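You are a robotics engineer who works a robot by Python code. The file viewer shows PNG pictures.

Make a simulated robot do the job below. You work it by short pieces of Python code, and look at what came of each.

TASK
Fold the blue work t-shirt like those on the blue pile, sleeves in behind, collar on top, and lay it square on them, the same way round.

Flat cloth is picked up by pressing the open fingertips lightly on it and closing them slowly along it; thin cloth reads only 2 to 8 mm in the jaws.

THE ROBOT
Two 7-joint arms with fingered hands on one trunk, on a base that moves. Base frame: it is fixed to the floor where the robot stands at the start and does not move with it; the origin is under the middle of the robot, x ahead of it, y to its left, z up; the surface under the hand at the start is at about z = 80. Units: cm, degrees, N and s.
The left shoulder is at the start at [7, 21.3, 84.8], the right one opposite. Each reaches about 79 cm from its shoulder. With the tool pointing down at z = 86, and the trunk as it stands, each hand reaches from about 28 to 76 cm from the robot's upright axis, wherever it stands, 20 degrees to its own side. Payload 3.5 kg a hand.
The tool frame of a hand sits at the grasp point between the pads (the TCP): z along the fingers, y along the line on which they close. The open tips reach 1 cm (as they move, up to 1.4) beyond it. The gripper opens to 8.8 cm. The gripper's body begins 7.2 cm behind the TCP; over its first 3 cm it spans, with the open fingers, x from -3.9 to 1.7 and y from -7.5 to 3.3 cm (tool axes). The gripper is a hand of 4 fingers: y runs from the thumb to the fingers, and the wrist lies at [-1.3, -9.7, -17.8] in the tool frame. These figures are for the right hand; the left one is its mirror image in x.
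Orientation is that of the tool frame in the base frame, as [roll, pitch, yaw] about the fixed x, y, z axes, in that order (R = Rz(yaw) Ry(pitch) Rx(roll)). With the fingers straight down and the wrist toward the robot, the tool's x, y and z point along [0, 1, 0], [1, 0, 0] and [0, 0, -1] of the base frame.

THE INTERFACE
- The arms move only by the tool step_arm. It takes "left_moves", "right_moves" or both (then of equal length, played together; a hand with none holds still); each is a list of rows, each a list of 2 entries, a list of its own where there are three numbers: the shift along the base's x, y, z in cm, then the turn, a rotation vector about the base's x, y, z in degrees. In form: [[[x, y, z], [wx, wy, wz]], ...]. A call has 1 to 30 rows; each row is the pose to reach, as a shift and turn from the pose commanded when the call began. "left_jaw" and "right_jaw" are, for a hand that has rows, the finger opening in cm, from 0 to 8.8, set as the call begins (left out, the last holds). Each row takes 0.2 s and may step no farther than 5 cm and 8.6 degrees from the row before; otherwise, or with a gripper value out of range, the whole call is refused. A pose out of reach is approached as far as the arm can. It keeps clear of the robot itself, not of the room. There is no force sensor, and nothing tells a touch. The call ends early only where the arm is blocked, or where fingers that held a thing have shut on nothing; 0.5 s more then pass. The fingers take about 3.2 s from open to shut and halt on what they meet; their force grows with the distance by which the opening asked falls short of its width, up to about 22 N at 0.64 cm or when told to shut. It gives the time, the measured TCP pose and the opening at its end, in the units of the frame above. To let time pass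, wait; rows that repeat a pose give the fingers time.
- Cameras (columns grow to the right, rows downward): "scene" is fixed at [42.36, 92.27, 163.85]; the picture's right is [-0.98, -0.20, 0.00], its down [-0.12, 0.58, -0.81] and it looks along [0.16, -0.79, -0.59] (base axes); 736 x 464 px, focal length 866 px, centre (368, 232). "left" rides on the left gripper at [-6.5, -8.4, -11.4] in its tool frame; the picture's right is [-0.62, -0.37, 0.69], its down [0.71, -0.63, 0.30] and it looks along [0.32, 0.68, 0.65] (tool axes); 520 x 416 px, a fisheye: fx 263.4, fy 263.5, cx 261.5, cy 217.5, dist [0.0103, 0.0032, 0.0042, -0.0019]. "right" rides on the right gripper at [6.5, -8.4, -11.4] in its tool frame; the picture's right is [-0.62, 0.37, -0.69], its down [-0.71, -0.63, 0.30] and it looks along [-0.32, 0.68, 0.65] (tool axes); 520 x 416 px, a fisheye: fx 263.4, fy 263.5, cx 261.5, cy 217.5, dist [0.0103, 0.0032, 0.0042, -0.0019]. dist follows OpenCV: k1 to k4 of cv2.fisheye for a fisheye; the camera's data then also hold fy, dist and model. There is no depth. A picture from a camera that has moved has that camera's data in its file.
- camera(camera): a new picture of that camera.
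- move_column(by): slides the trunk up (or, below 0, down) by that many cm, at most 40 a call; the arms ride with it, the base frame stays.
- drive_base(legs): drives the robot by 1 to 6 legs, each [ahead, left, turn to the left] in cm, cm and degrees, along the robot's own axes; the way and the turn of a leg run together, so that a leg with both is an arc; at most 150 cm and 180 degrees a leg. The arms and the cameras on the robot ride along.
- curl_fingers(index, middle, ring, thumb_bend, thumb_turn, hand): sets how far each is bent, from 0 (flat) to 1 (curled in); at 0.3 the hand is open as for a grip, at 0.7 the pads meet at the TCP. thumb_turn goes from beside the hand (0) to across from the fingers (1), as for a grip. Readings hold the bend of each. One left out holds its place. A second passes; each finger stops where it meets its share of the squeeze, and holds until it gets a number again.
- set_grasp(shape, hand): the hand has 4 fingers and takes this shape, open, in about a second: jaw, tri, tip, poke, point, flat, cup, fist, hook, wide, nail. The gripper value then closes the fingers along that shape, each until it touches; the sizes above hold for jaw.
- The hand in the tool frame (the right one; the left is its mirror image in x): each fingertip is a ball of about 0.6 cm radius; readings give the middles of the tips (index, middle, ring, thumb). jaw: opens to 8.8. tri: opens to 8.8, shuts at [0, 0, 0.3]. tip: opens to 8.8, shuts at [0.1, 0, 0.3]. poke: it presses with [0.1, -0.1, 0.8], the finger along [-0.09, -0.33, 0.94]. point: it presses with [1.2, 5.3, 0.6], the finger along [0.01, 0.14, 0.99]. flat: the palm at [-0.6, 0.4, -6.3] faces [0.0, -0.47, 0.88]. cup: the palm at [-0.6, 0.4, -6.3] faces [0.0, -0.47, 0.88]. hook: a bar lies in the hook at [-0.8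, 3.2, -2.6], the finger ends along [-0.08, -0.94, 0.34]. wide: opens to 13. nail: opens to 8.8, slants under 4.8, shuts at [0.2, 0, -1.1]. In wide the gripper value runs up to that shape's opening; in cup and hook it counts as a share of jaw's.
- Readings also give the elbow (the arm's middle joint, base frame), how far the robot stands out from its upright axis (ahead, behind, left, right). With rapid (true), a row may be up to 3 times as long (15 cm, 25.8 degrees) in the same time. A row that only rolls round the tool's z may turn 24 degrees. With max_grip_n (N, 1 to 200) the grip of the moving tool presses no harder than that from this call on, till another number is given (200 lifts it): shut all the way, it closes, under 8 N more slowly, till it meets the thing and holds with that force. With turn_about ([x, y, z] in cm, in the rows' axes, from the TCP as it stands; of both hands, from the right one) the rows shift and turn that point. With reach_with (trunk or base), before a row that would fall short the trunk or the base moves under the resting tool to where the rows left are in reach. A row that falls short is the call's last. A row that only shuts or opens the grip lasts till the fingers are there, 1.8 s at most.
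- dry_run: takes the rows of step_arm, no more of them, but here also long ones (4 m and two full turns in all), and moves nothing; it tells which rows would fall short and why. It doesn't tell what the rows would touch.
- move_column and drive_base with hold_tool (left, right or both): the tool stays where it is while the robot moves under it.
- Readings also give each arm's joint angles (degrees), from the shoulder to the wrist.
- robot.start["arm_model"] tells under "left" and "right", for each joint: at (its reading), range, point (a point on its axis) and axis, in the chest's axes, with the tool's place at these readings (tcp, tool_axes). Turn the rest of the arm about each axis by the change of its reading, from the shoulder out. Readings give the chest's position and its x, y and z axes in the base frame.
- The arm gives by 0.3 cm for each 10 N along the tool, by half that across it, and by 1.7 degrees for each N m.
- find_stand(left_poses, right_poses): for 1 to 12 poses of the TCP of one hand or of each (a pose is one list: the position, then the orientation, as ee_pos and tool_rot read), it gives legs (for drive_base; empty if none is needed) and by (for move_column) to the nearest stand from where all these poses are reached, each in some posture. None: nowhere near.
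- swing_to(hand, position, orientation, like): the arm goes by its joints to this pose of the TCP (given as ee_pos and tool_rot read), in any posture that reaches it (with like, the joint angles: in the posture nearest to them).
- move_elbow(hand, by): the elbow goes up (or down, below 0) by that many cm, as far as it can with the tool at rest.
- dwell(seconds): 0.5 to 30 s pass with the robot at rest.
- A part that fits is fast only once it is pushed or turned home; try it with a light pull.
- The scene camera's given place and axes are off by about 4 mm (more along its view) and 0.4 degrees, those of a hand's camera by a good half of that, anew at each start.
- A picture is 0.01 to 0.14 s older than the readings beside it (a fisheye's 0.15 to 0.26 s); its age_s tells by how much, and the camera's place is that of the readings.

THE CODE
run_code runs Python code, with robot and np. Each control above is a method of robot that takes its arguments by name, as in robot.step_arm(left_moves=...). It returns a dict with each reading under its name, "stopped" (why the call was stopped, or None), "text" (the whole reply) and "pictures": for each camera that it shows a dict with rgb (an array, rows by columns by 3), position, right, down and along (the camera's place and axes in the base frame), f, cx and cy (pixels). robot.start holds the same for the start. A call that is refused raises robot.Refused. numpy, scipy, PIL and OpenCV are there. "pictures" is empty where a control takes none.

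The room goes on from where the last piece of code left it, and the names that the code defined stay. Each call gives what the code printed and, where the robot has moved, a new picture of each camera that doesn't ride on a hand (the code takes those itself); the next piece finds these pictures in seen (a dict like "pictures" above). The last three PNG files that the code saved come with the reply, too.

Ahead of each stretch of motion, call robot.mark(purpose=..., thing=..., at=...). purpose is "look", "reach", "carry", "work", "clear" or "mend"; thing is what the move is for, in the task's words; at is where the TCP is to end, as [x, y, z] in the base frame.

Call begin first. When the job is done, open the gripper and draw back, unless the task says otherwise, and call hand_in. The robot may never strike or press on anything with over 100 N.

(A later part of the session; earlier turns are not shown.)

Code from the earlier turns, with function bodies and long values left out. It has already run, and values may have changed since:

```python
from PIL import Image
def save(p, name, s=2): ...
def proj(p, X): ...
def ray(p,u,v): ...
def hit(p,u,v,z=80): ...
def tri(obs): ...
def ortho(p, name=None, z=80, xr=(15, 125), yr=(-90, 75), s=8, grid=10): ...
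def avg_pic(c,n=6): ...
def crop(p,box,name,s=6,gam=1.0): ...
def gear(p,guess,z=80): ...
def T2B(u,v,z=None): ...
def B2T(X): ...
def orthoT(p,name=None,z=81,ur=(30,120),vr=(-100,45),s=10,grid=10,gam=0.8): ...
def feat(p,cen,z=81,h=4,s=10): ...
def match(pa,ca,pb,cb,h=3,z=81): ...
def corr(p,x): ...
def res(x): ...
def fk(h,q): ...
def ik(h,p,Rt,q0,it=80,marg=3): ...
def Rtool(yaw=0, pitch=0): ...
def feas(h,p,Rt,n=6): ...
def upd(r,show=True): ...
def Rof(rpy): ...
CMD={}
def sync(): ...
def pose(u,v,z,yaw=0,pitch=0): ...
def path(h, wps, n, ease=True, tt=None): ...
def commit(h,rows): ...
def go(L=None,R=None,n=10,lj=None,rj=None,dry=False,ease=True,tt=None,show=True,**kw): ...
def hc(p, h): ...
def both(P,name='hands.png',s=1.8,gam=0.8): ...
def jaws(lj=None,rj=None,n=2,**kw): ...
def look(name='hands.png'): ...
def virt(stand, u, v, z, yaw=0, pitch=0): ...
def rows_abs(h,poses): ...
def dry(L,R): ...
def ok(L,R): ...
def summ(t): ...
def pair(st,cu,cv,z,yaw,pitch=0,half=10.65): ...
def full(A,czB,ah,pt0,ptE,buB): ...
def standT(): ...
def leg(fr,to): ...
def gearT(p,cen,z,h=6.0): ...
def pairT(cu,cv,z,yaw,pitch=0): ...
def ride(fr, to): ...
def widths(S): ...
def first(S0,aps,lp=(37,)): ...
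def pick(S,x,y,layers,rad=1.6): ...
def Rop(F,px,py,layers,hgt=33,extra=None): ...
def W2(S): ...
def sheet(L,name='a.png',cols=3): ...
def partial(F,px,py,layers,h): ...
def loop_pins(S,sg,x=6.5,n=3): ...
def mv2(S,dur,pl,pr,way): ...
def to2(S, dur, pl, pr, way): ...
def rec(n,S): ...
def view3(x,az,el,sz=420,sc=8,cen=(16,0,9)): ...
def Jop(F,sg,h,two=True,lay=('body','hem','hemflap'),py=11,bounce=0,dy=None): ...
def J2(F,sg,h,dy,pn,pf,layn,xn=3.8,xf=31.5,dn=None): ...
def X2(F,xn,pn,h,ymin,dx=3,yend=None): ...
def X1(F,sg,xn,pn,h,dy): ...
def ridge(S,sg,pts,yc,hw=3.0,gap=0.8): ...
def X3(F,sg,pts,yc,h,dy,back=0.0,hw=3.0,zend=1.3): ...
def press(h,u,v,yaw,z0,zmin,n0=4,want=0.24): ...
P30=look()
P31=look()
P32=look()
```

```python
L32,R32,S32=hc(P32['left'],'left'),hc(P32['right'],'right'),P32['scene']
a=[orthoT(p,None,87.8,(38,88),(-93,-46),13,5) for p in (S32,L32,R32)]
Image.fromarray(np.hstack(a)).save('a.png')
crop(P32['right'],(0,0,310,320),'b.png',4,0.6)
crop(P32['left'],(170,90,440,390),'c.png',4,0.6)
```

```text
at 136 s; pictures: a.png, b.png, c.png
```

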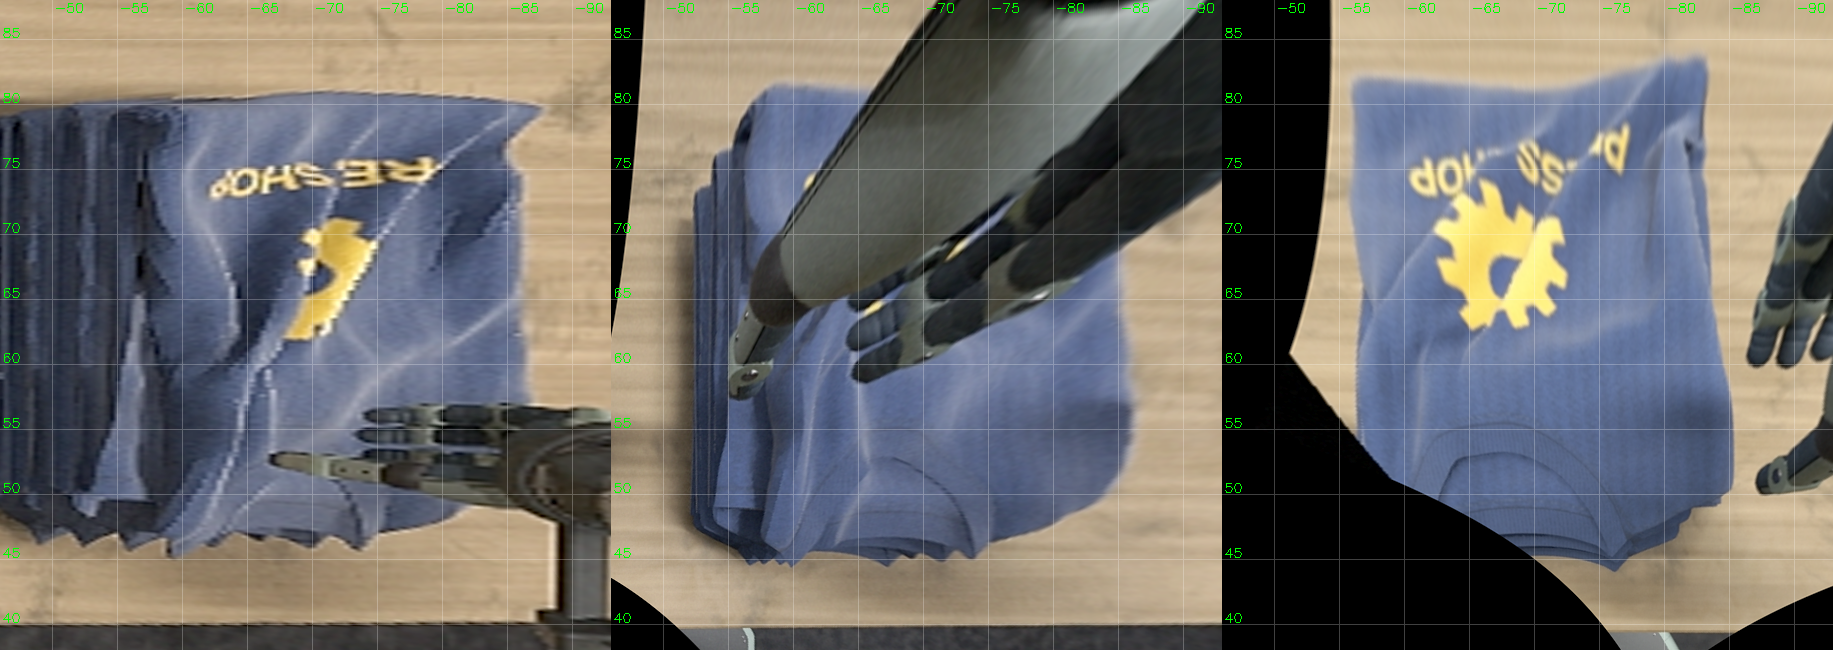

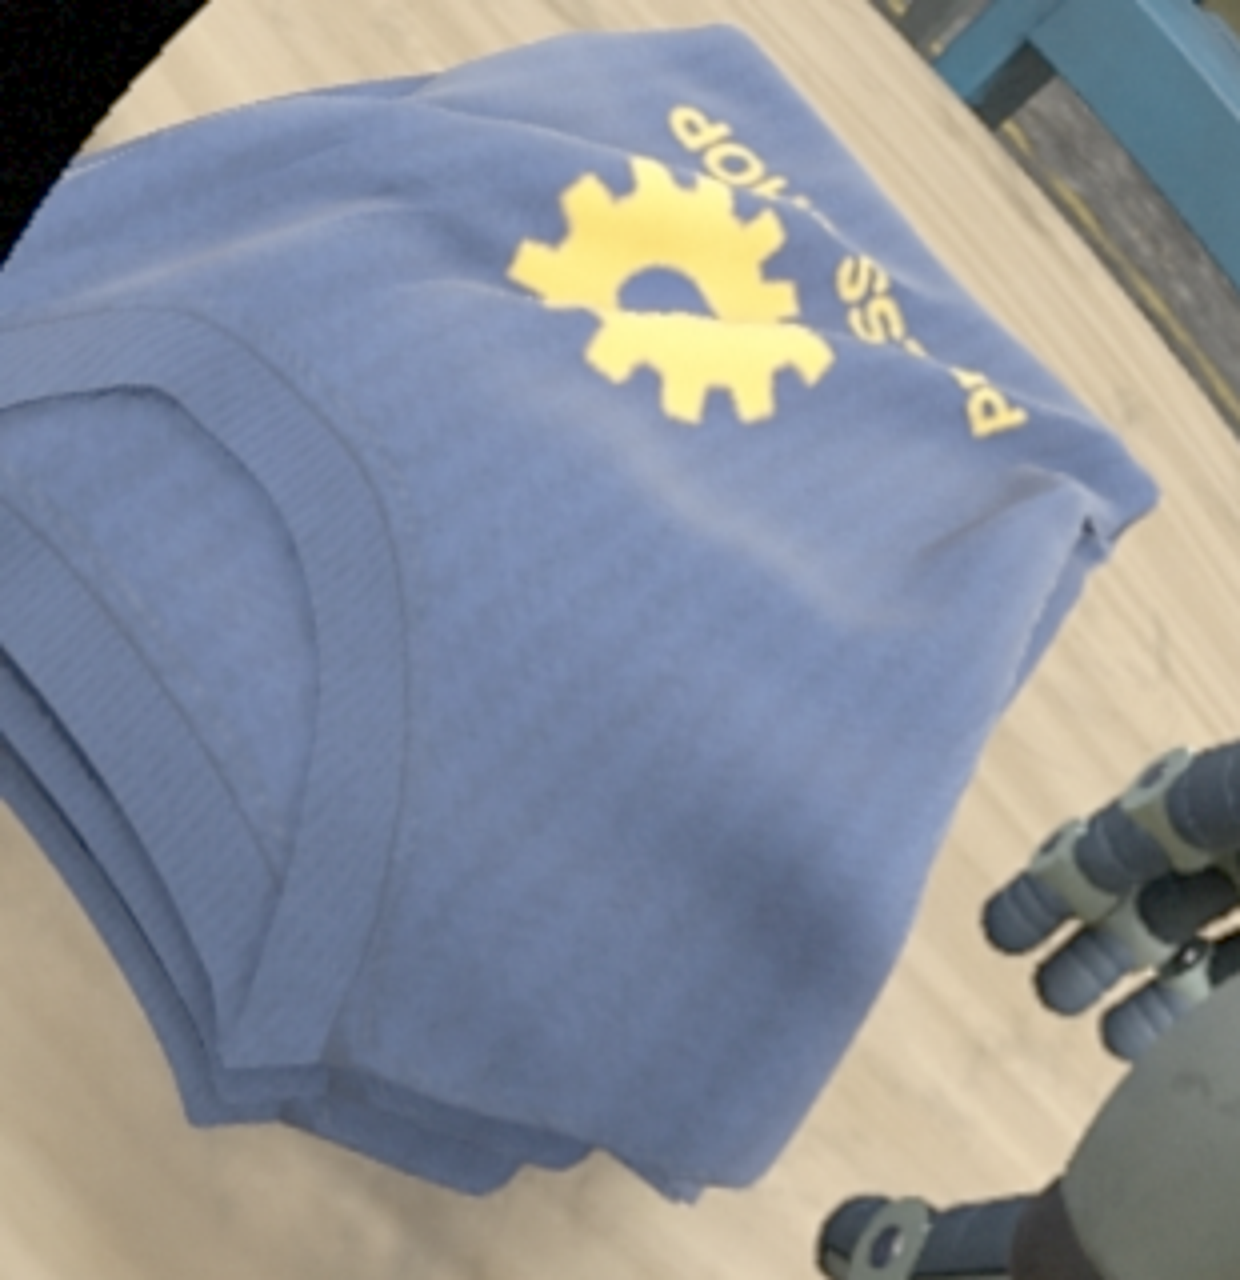

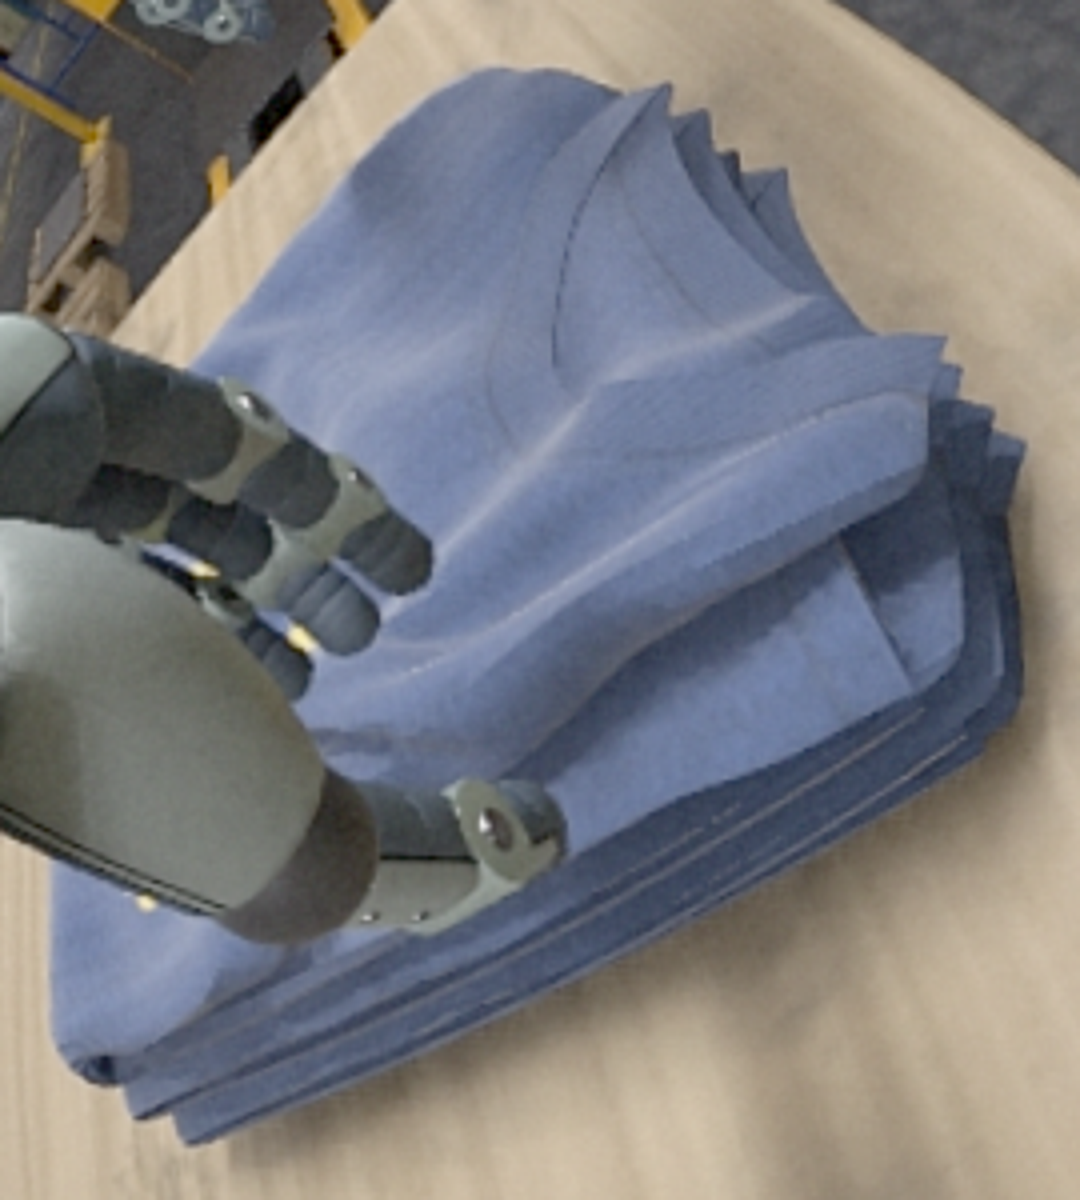

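```python
robot.mark(purpose='mend',thing='blue work t-shirt, tuck the overhanging right shoulder in behind',at=[float(x) for x in T2B(55.5,-79.6,87.3)])
WR=[pose(53.5,-82,94.5,55),pose(55.5,-79.6,90,90)]
r=go(None,WR,17,dry=True)
if 'every row is in reach' in r['text']:
    r=go(None,WR,17,rj=3.6)
    P33=look()
    a=[orthoT(hc(P33['right'],'right'),None,z,(40,85),(-93,-60),16,5) for z in (84,86,87.5)]
    Image.fromarray(np.hstack(a)).save('a.png')
```

```text
every row is in reach
right fingertips at the last pose, as now bent (base frame): [[70.6, -62.6, 89.7], [72.0, -62.3, 89.7], [73.4, -62.0, 90.0], [72.4, -68.2, 89.7]]
t 139.5 stopped None base [25.88, -66.06, 12.5] chest z 121.1
  left T [ 53.88 -54.5   95.95] rot [173.8, -0.2, 22.6] w 3.48 q [131.0, 41.2, 16.9, 115.4, -3.6, -21.7, -97.8]
  right T [ 55.41 -79.56  89.96] rot [-179.8, 0.3, -167.1] w 3.63 q [112.0, 30.9, 35.5, 103.6, 8.4, -20.9, -103.6]
  err right [-0.09  0.04 -0.04] tips [[0.46, 2.29, 0.33], [-0.86, 2.36, 0.23], [-2.3, 2.35, -0.01], [-0.06, -2.39, 0.3]] bend [0.54, 0.53, 0.54, 0.52, 1.0]
at 140 s; pictures: scene, hands.png, a.png
```

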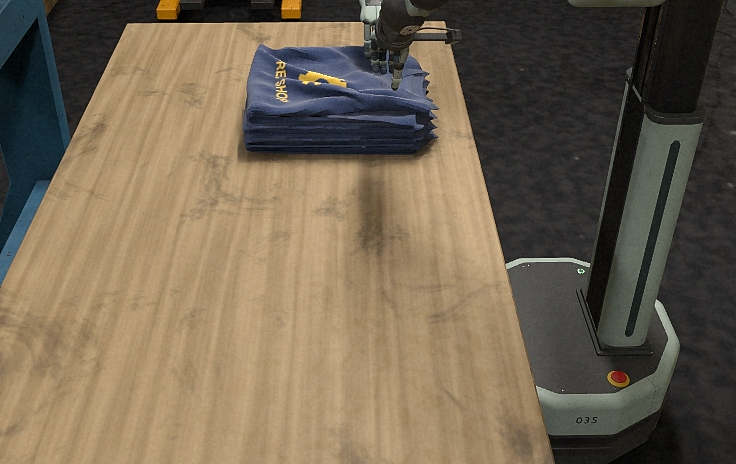

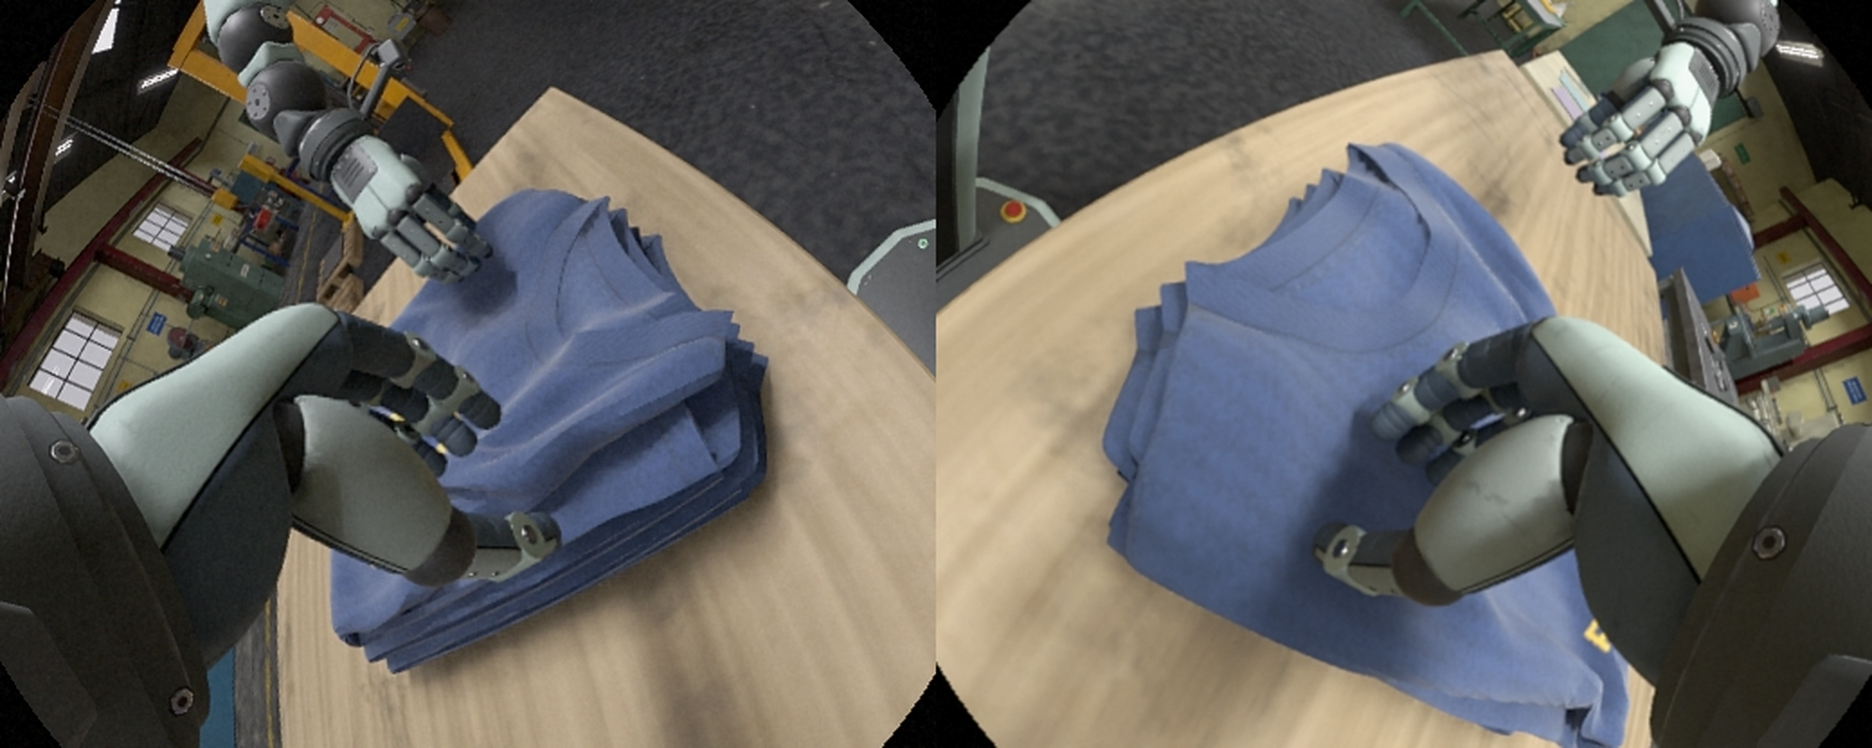

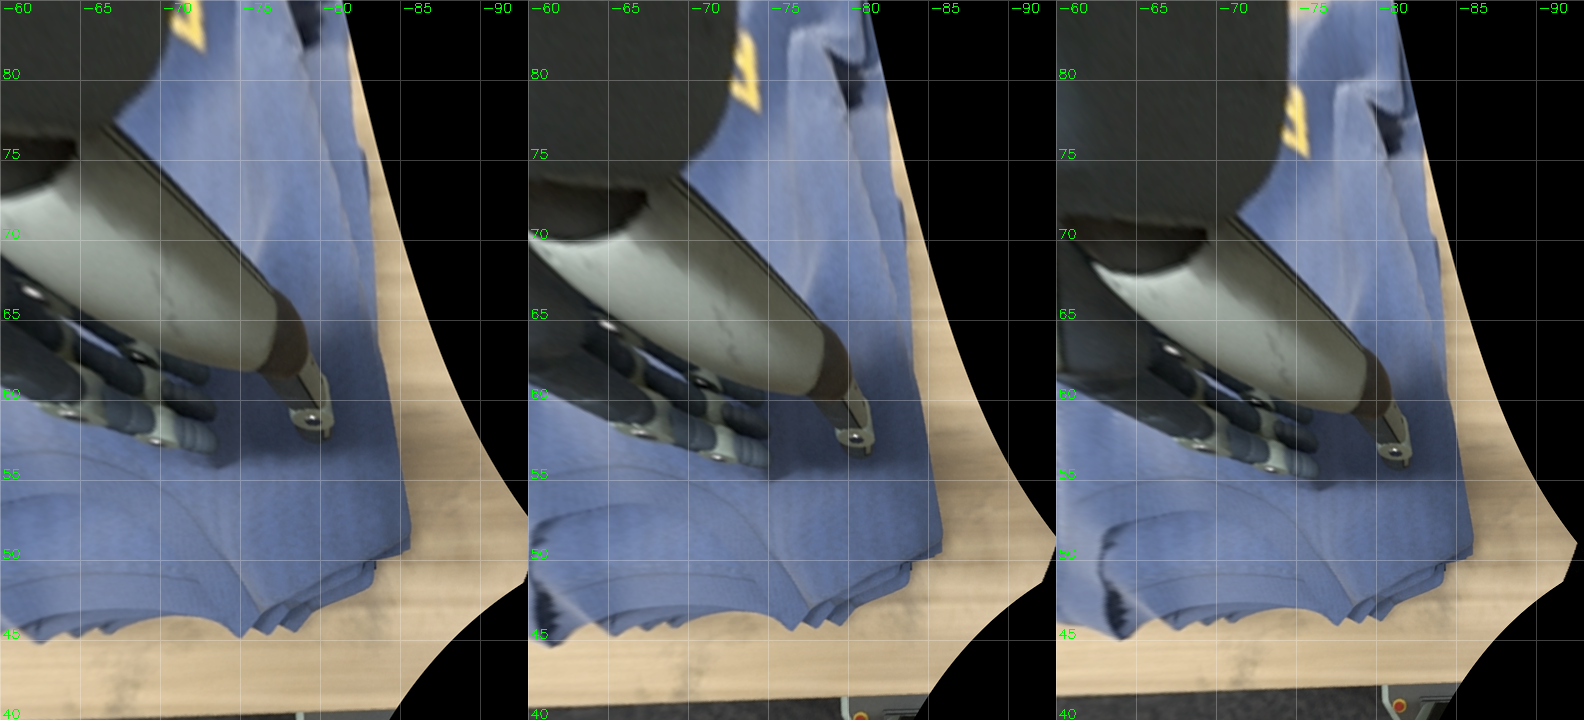

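```python
P=look()
print(CMD)
crop(P['scene'],(200,0,510,180),'sc.png',3,0.7)
```

```text
{'left': (array([ 64.53742838, -41.22633064,  96.        ]), array([[ 9.21863152e-01,  3.85392736e-01,  4.05064087e-02],
       [ 3.87515586e-01, -9.16813089e-01, -9.63609386e-02],
       [-1.11125111e-17,  1.04528463e-01, -9.94521895e-01]])), 'right': (array([ 71.75604957, -65.32594698,  90.        ]), array([[-9.75149354e-01, -2.21548498e-01,  6.52739859e-19],
       [-2.21548498e-01,  9.75149354e-01, -2.76975670e-20],
       [-3.97504860e-19, -6.68128080e-20, -1.00000000e+00]]))}
at 140 s; pictures: hands.png, sc.png
```

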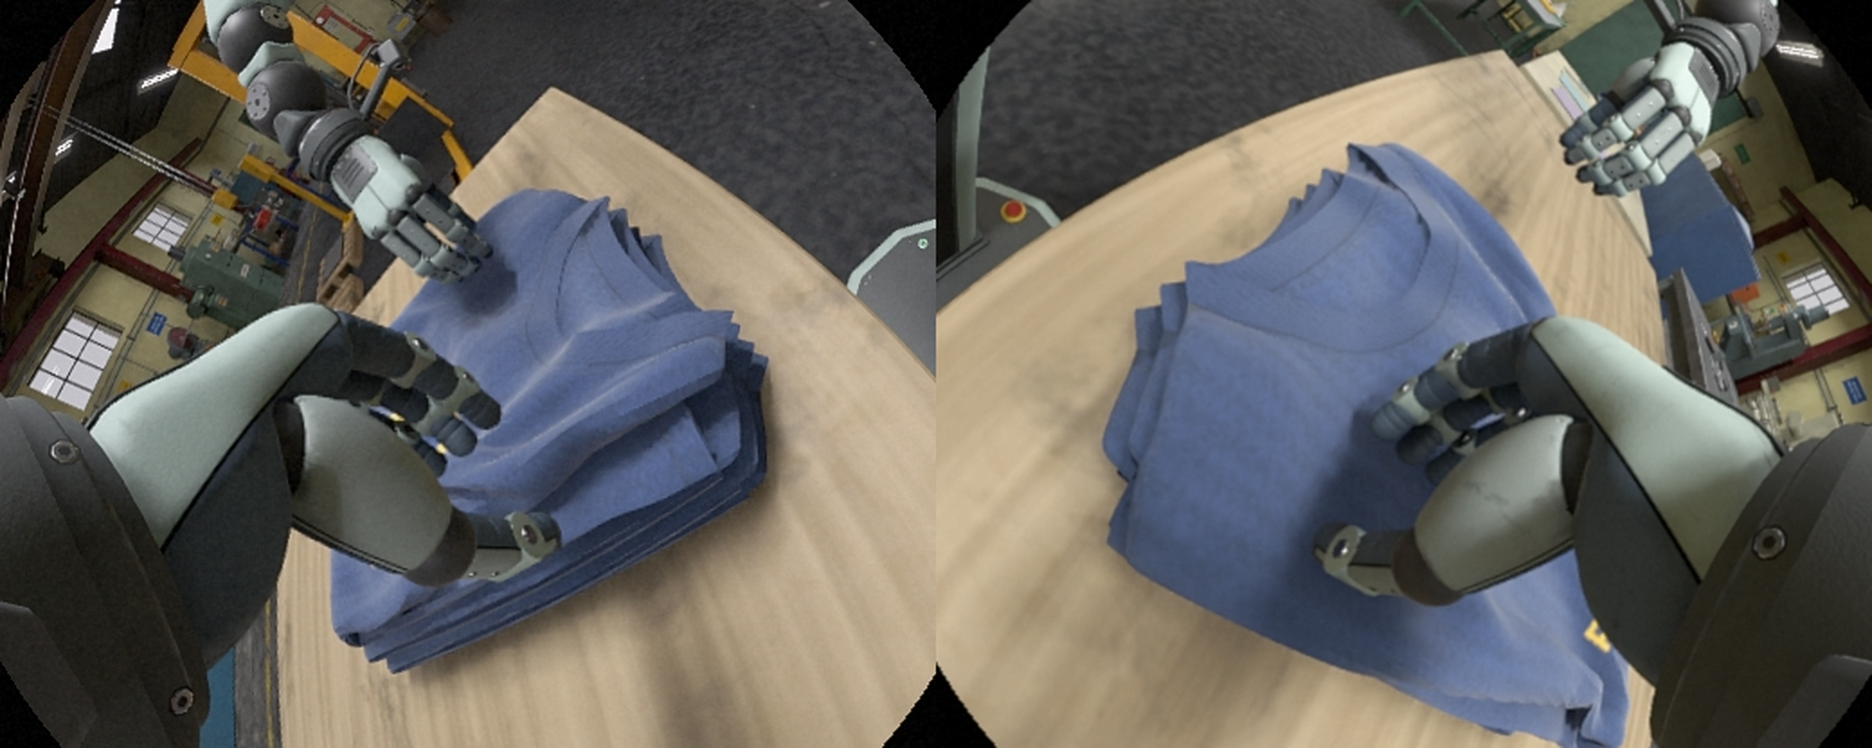

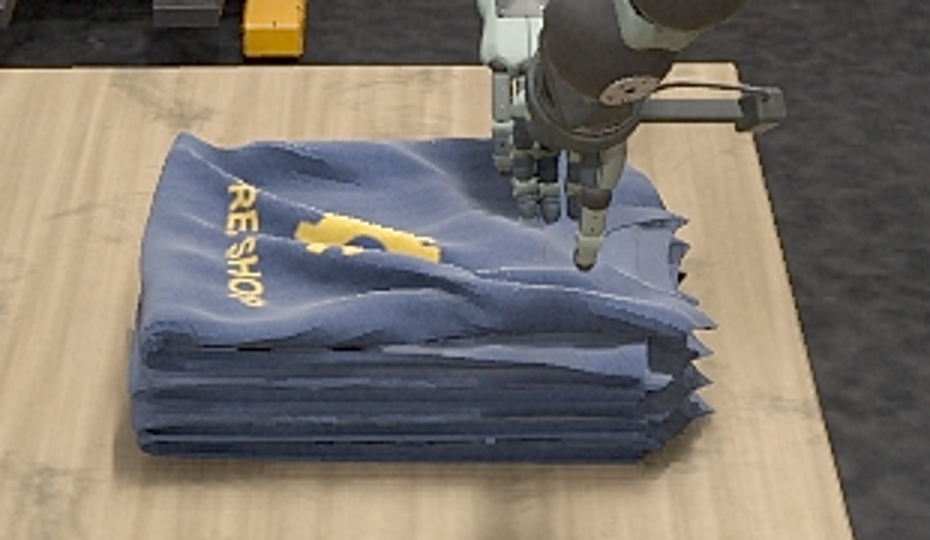

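```python
pr=hc(P['right'],'right'); pl=hc(P['left'],'left')
a=orthoT(pr,None,87.3,(38,88),(-95,-48),16,5)
b=orthoT(pl,None,87.5,(38,88),(-95,-48),16,5)
c=orthoT(P['scene'],None,87.8,(38,88),(-95,-48),16,5)
Image.fromarray(np.hstack([a,b,c])).save('o.png')
print(B2T(np.array(pr['position'])),B2T(np.array(pl['position'])))
```

```text
[ 48.9350452  -87.64844253 101.25264314] [ 45.81892217 -45.87485561 106.4985026 ]
at 140 s; pictures: none, as the robot has not moved
```

View o.png

```text
The path o.png is not an absolute path, it should start with `/`. Maybe you meant /o.png?
```

```python
import os
print(os.getcwd(), os.path.exists('o.png'))
Image.fromarray(np.hstack([a,b,c])).save('o2.png')
```

```text
/workdir/runs/start0 True
at 140 s; pictures: none, as the robot has not moved
```

View /workdir/runs/start0/o2.png

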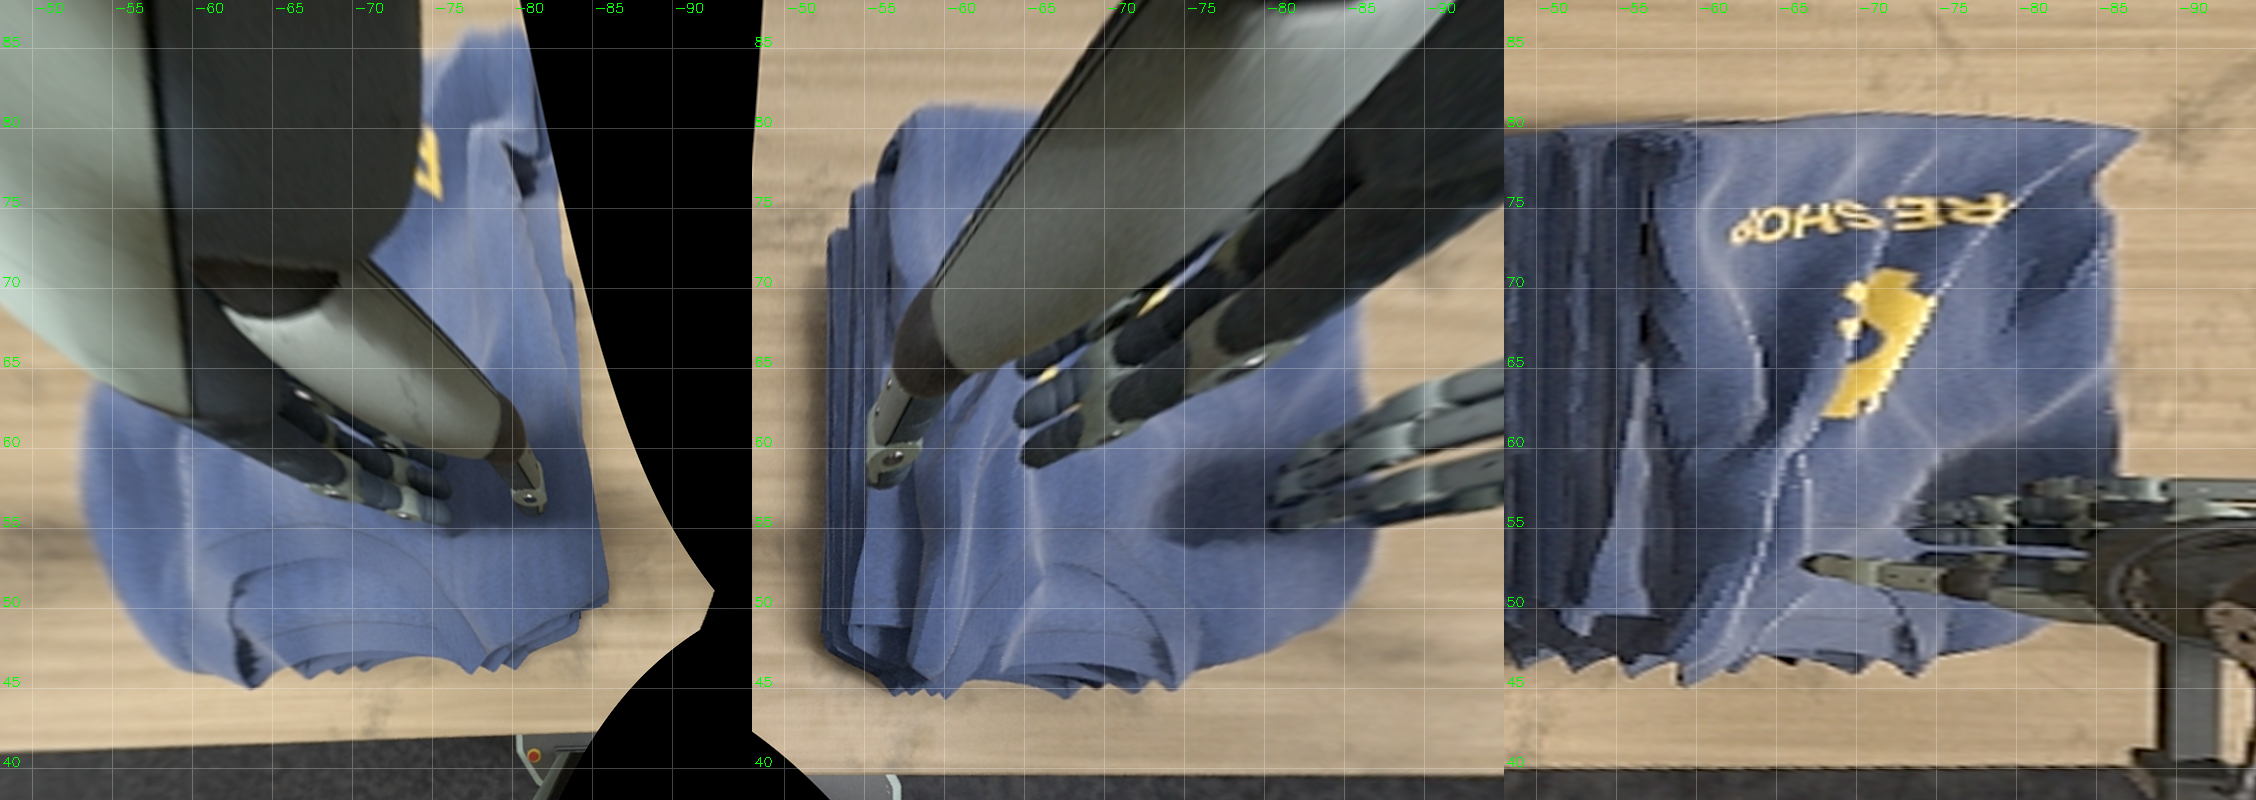

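```python
robot.mark(purpose='mend',thing='right shoulder of the blue work t-shirt',at=[float(x) for x in T2B(54.4,-79.6,87.3)])
z,e=press('right',54.4,-79.6,90,87.7,85.8)
P=look()
```

```text
87.7 err 0.14 [-179.9, 0.5, -167.2] None
87.45 err 0.37 [180.0, 0.4, -167.1] None
at 141 s; pictures: scene, hands.png
```

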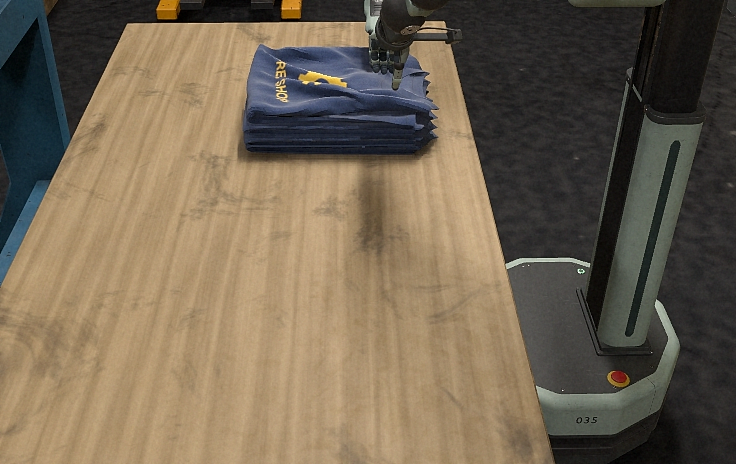

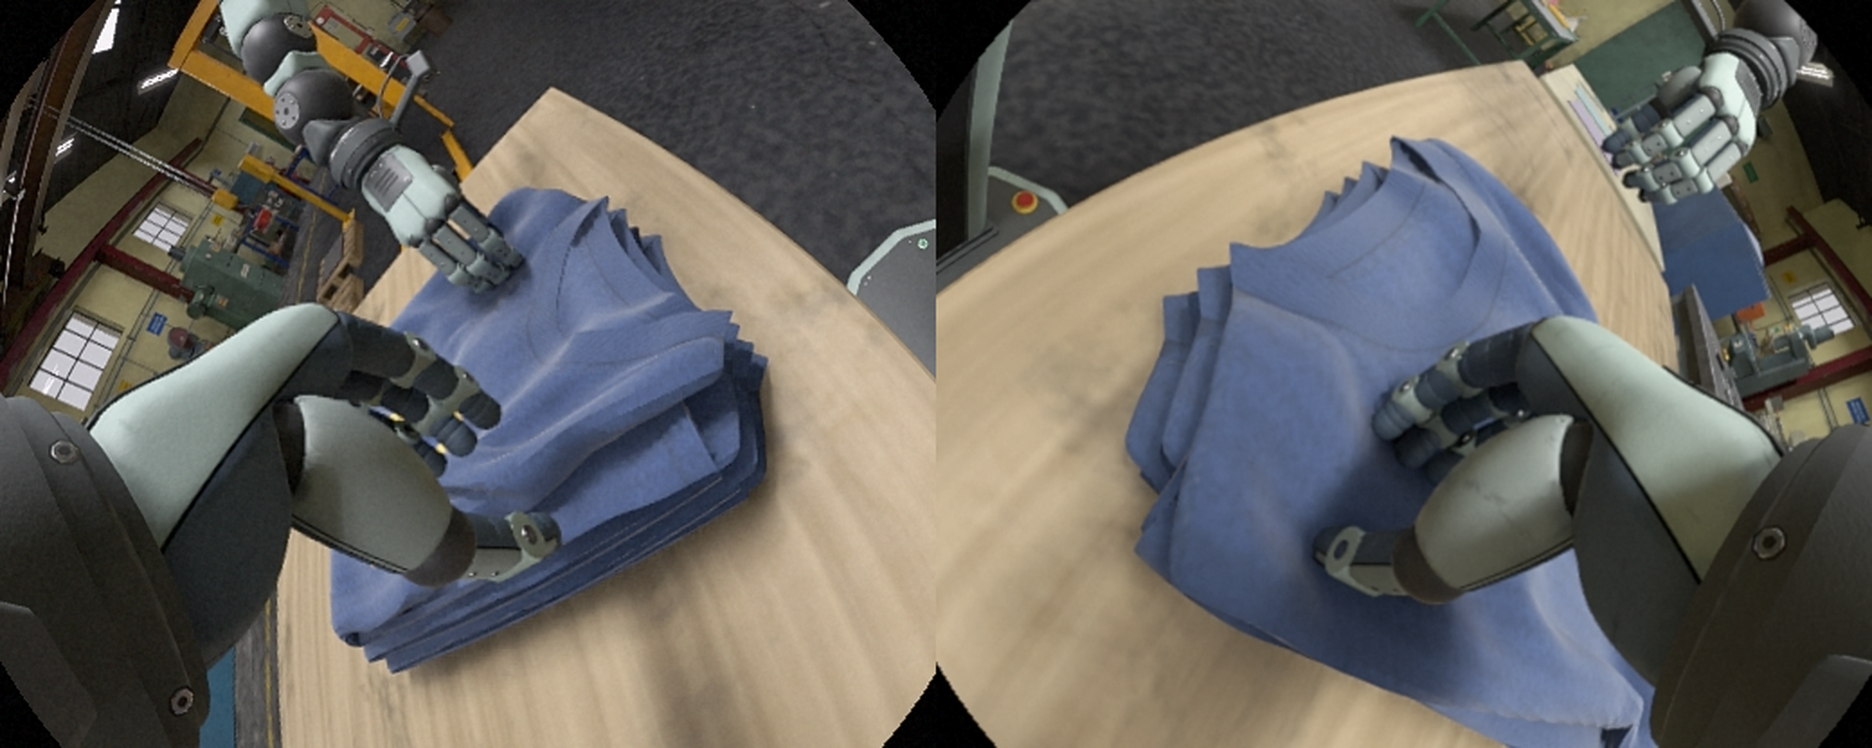

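```python
r=go(None,[pose(54.4,-77.9,87.5,90,2)],8,rj=0,ease=False)
print(r['right_gripper_width'] if 'right_gripper_width' in r else [k for k in r if 'right' in k])
P=look()
```

```text
t 143.6 stopped None base [25.88, -66.06, 12.5] chest z 121.09
  left T [ 53.79 -54.5   96.  ] rot [173.8, -0.2, 22.5] w 3.48 q [131.0, 41.1, 16.9, 115.3, -3.7, -21.8, -97.7]
  right T [ 54.42 -77.79  87.86] rot [178.2, 0.5, -167.3] w 0.6 q [107.7, 29.7, 35.9, 103.5, 5.3, -17.3, -104.0]
  err right [0.02 0.11 0.36] tips [[0.41, -0.23, 0.12], [-0.89, -0.01, 0.27], [-2.29, -0.16, 0.05], [-0.12, -2.42, 0.35]] bend [0.72, 0.72, 0.72, 0.6, 1.0]
   
0.6
at 144 s; pictures: scene, hands.png
```

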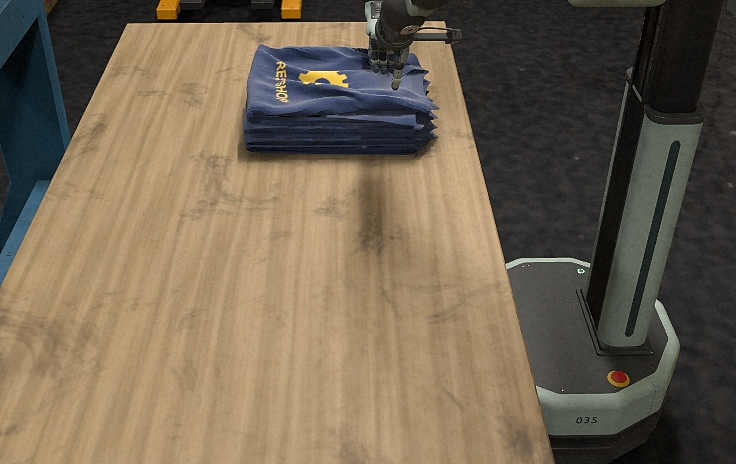

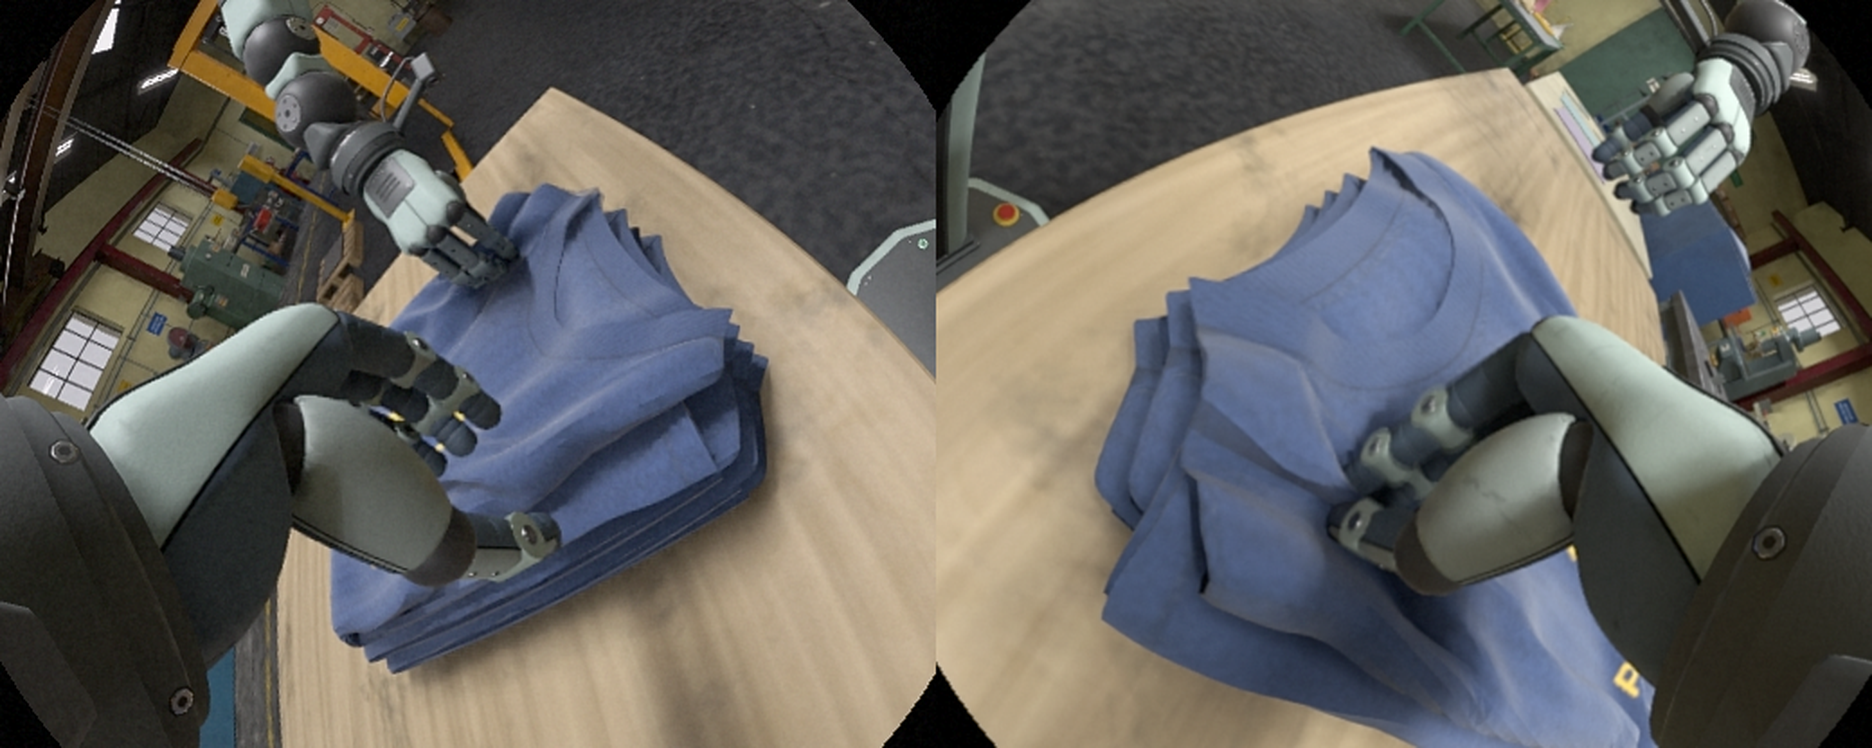

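```python
pr=hc(P['right'],'right'); pl=hc(P['left'],'left')
a=orthoT(pr,None,86.6,(38,88),(-95,-48),16,5)
b=orthoT(pl,None,87.5,(38,88),(-95,-48),16,5)
c=orthoT(P['scene'],None,87.8,(38,88),(-95,-48),16,5)
Image.fromarray(np.hstack([a,b,c])).save('o2.png')
print(B2T(np.array(pr['position'])),B2T(np.array(pl['position'])))
```

```text
[ 47.84302812 -86.3203556   98.7633093 ] [ 45.77858697 -45.91698112 106.51861507]
at 144 s; pictures: none, as the robot has not moved
```

View /workdir/runs/start0/o2.png

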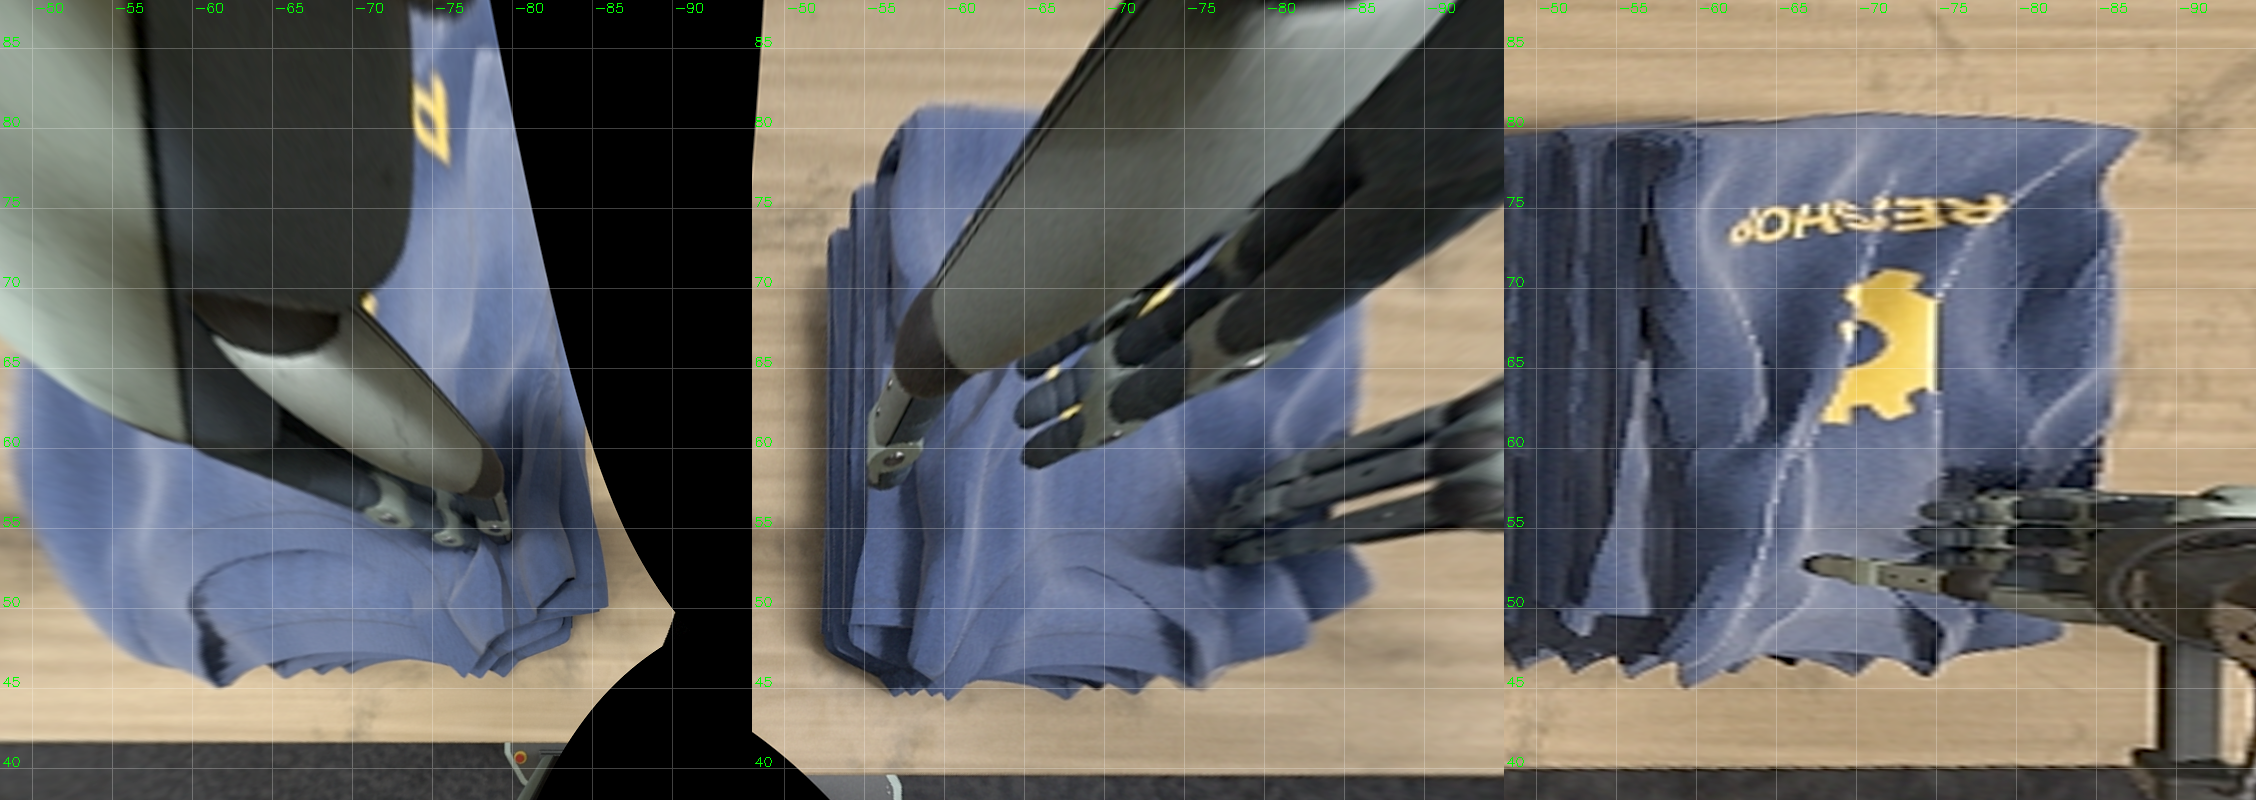

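```python
way=[pose(54.6,-77.5,89.5,90,2),pose(55.6,-75.3,92.5,90,2),pose(56.4,-72.9,94.0,90,2)]
r=go(None,way,12,dry=True)
if 'every row is in reach' in r['text']:
    r=go(None,way,12,rj=0)
    P=look()
```

```text
every row is in reach
right fingertips at the last pose, as now bent (base frame): [[70.7, -59.0, 93.8], [72.1, -58.5, 93.7], [73.5, -58.2, 94.0], [71.5, -60.1, 93.7]]
t 147.7 stopped None base [25.88, -66.06, 12.5] chest z 121.18
  left T [ 53.84 -54.47  95.98] rot [173.8, -0.2, 22.6] w 3.48 q [130.9, 41.2, 16.9, 115.4, -3.7, -21.7, -97.8]
  right T [ 56.47 -72.87  93.94] rot [178.0, 0.2, -167.4] w 0.0 q [112.9, 24.6, 43.1, 101.6, 10.0, -20.8, -94.8]
  err right [ 0.07  0.03 -0.06] tips [[0.41, -0.23, 0.12], [-0.89, -0.24, 0.28], [-2.32, -0.1, 0.03], [-0.01, -1.56, 0.26]] bend [0.72, 0.72, 0.72, 0.61, 1.0]
at 148 s; pictures: scene, hands.png
```

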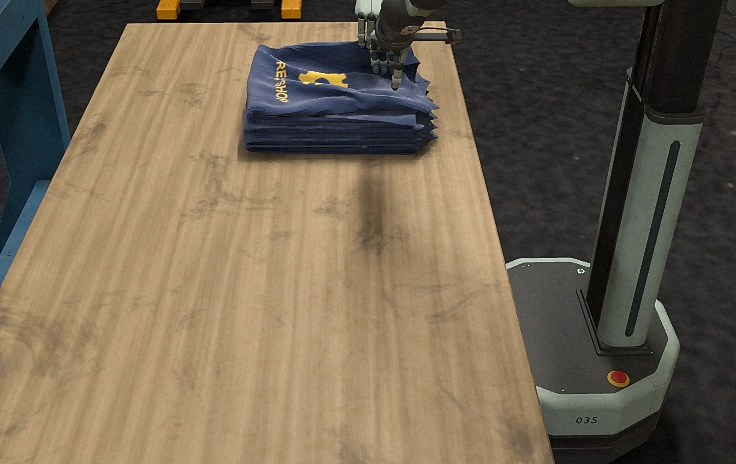

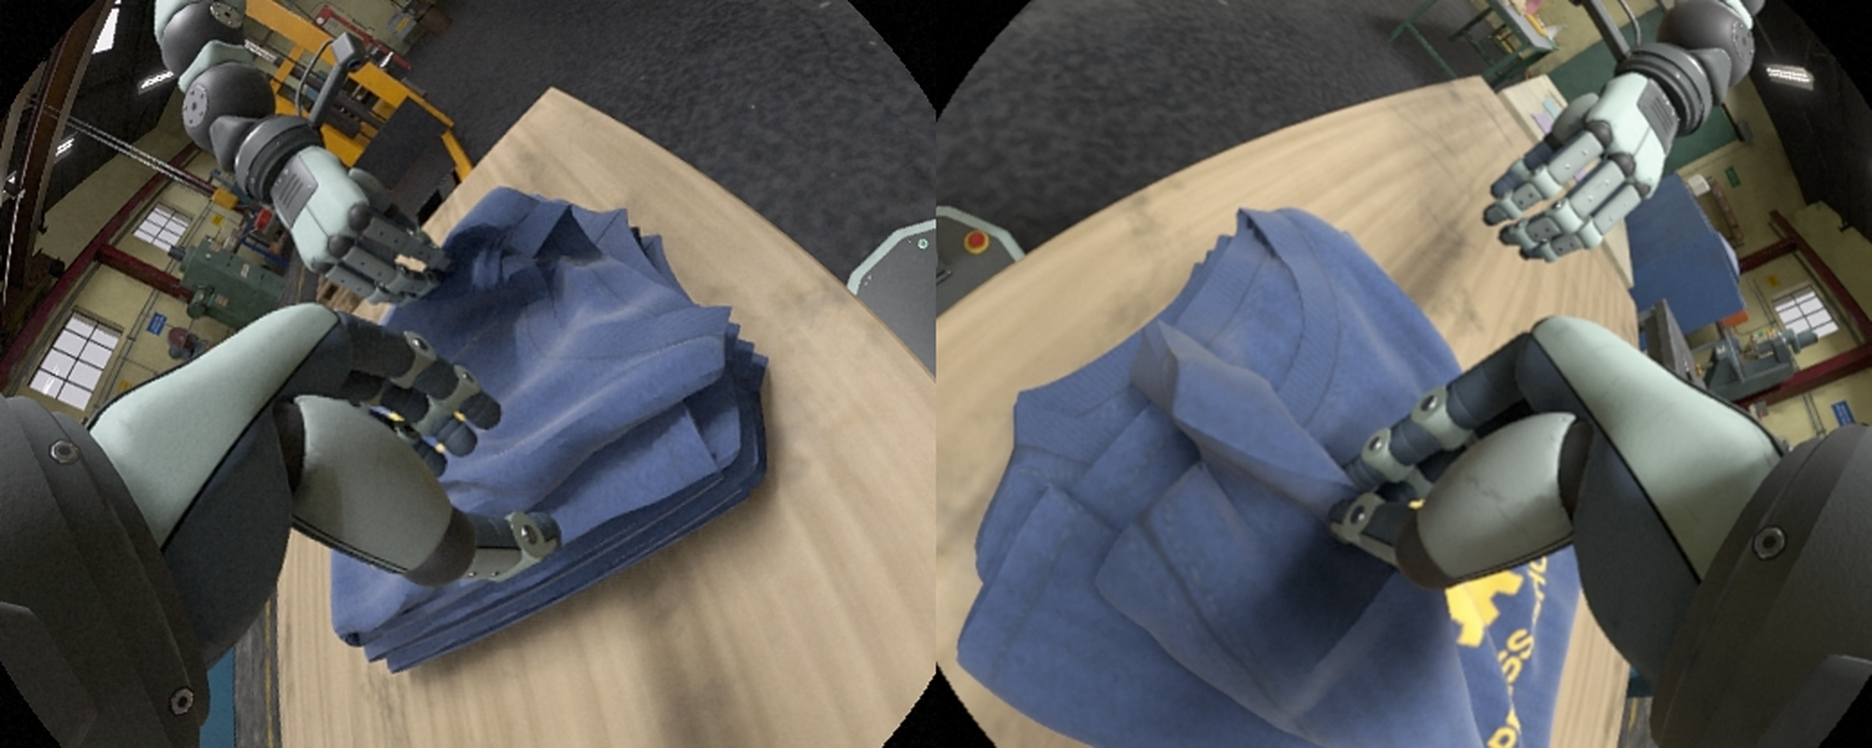

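```python
P_lift=P
pr=hc(P['right'],'right'); pl=hc(P['left'],'left')
a=orthoT(pr,None,86.6,(42,72),(-90,-60),30,5,0.7)
b=orthoT(pl,None,88.5,(42,72),(-90,-60),30,5,0.7)
Image.fromarray(np.hstack([a,b])).save('o2.png')
crop(P['right'],(0,80,330,416),'o3.png',4,0.7)
print(B2T(np.array(pr['position'])),B2T(np.array(pl['position'])))
```

```text
[ 49.95622748 -81.39612497 104.90339635] [ 45.80694561 -45.88237641 106.50852969]
at 148 s; pictures: o2.png, o3.png
```

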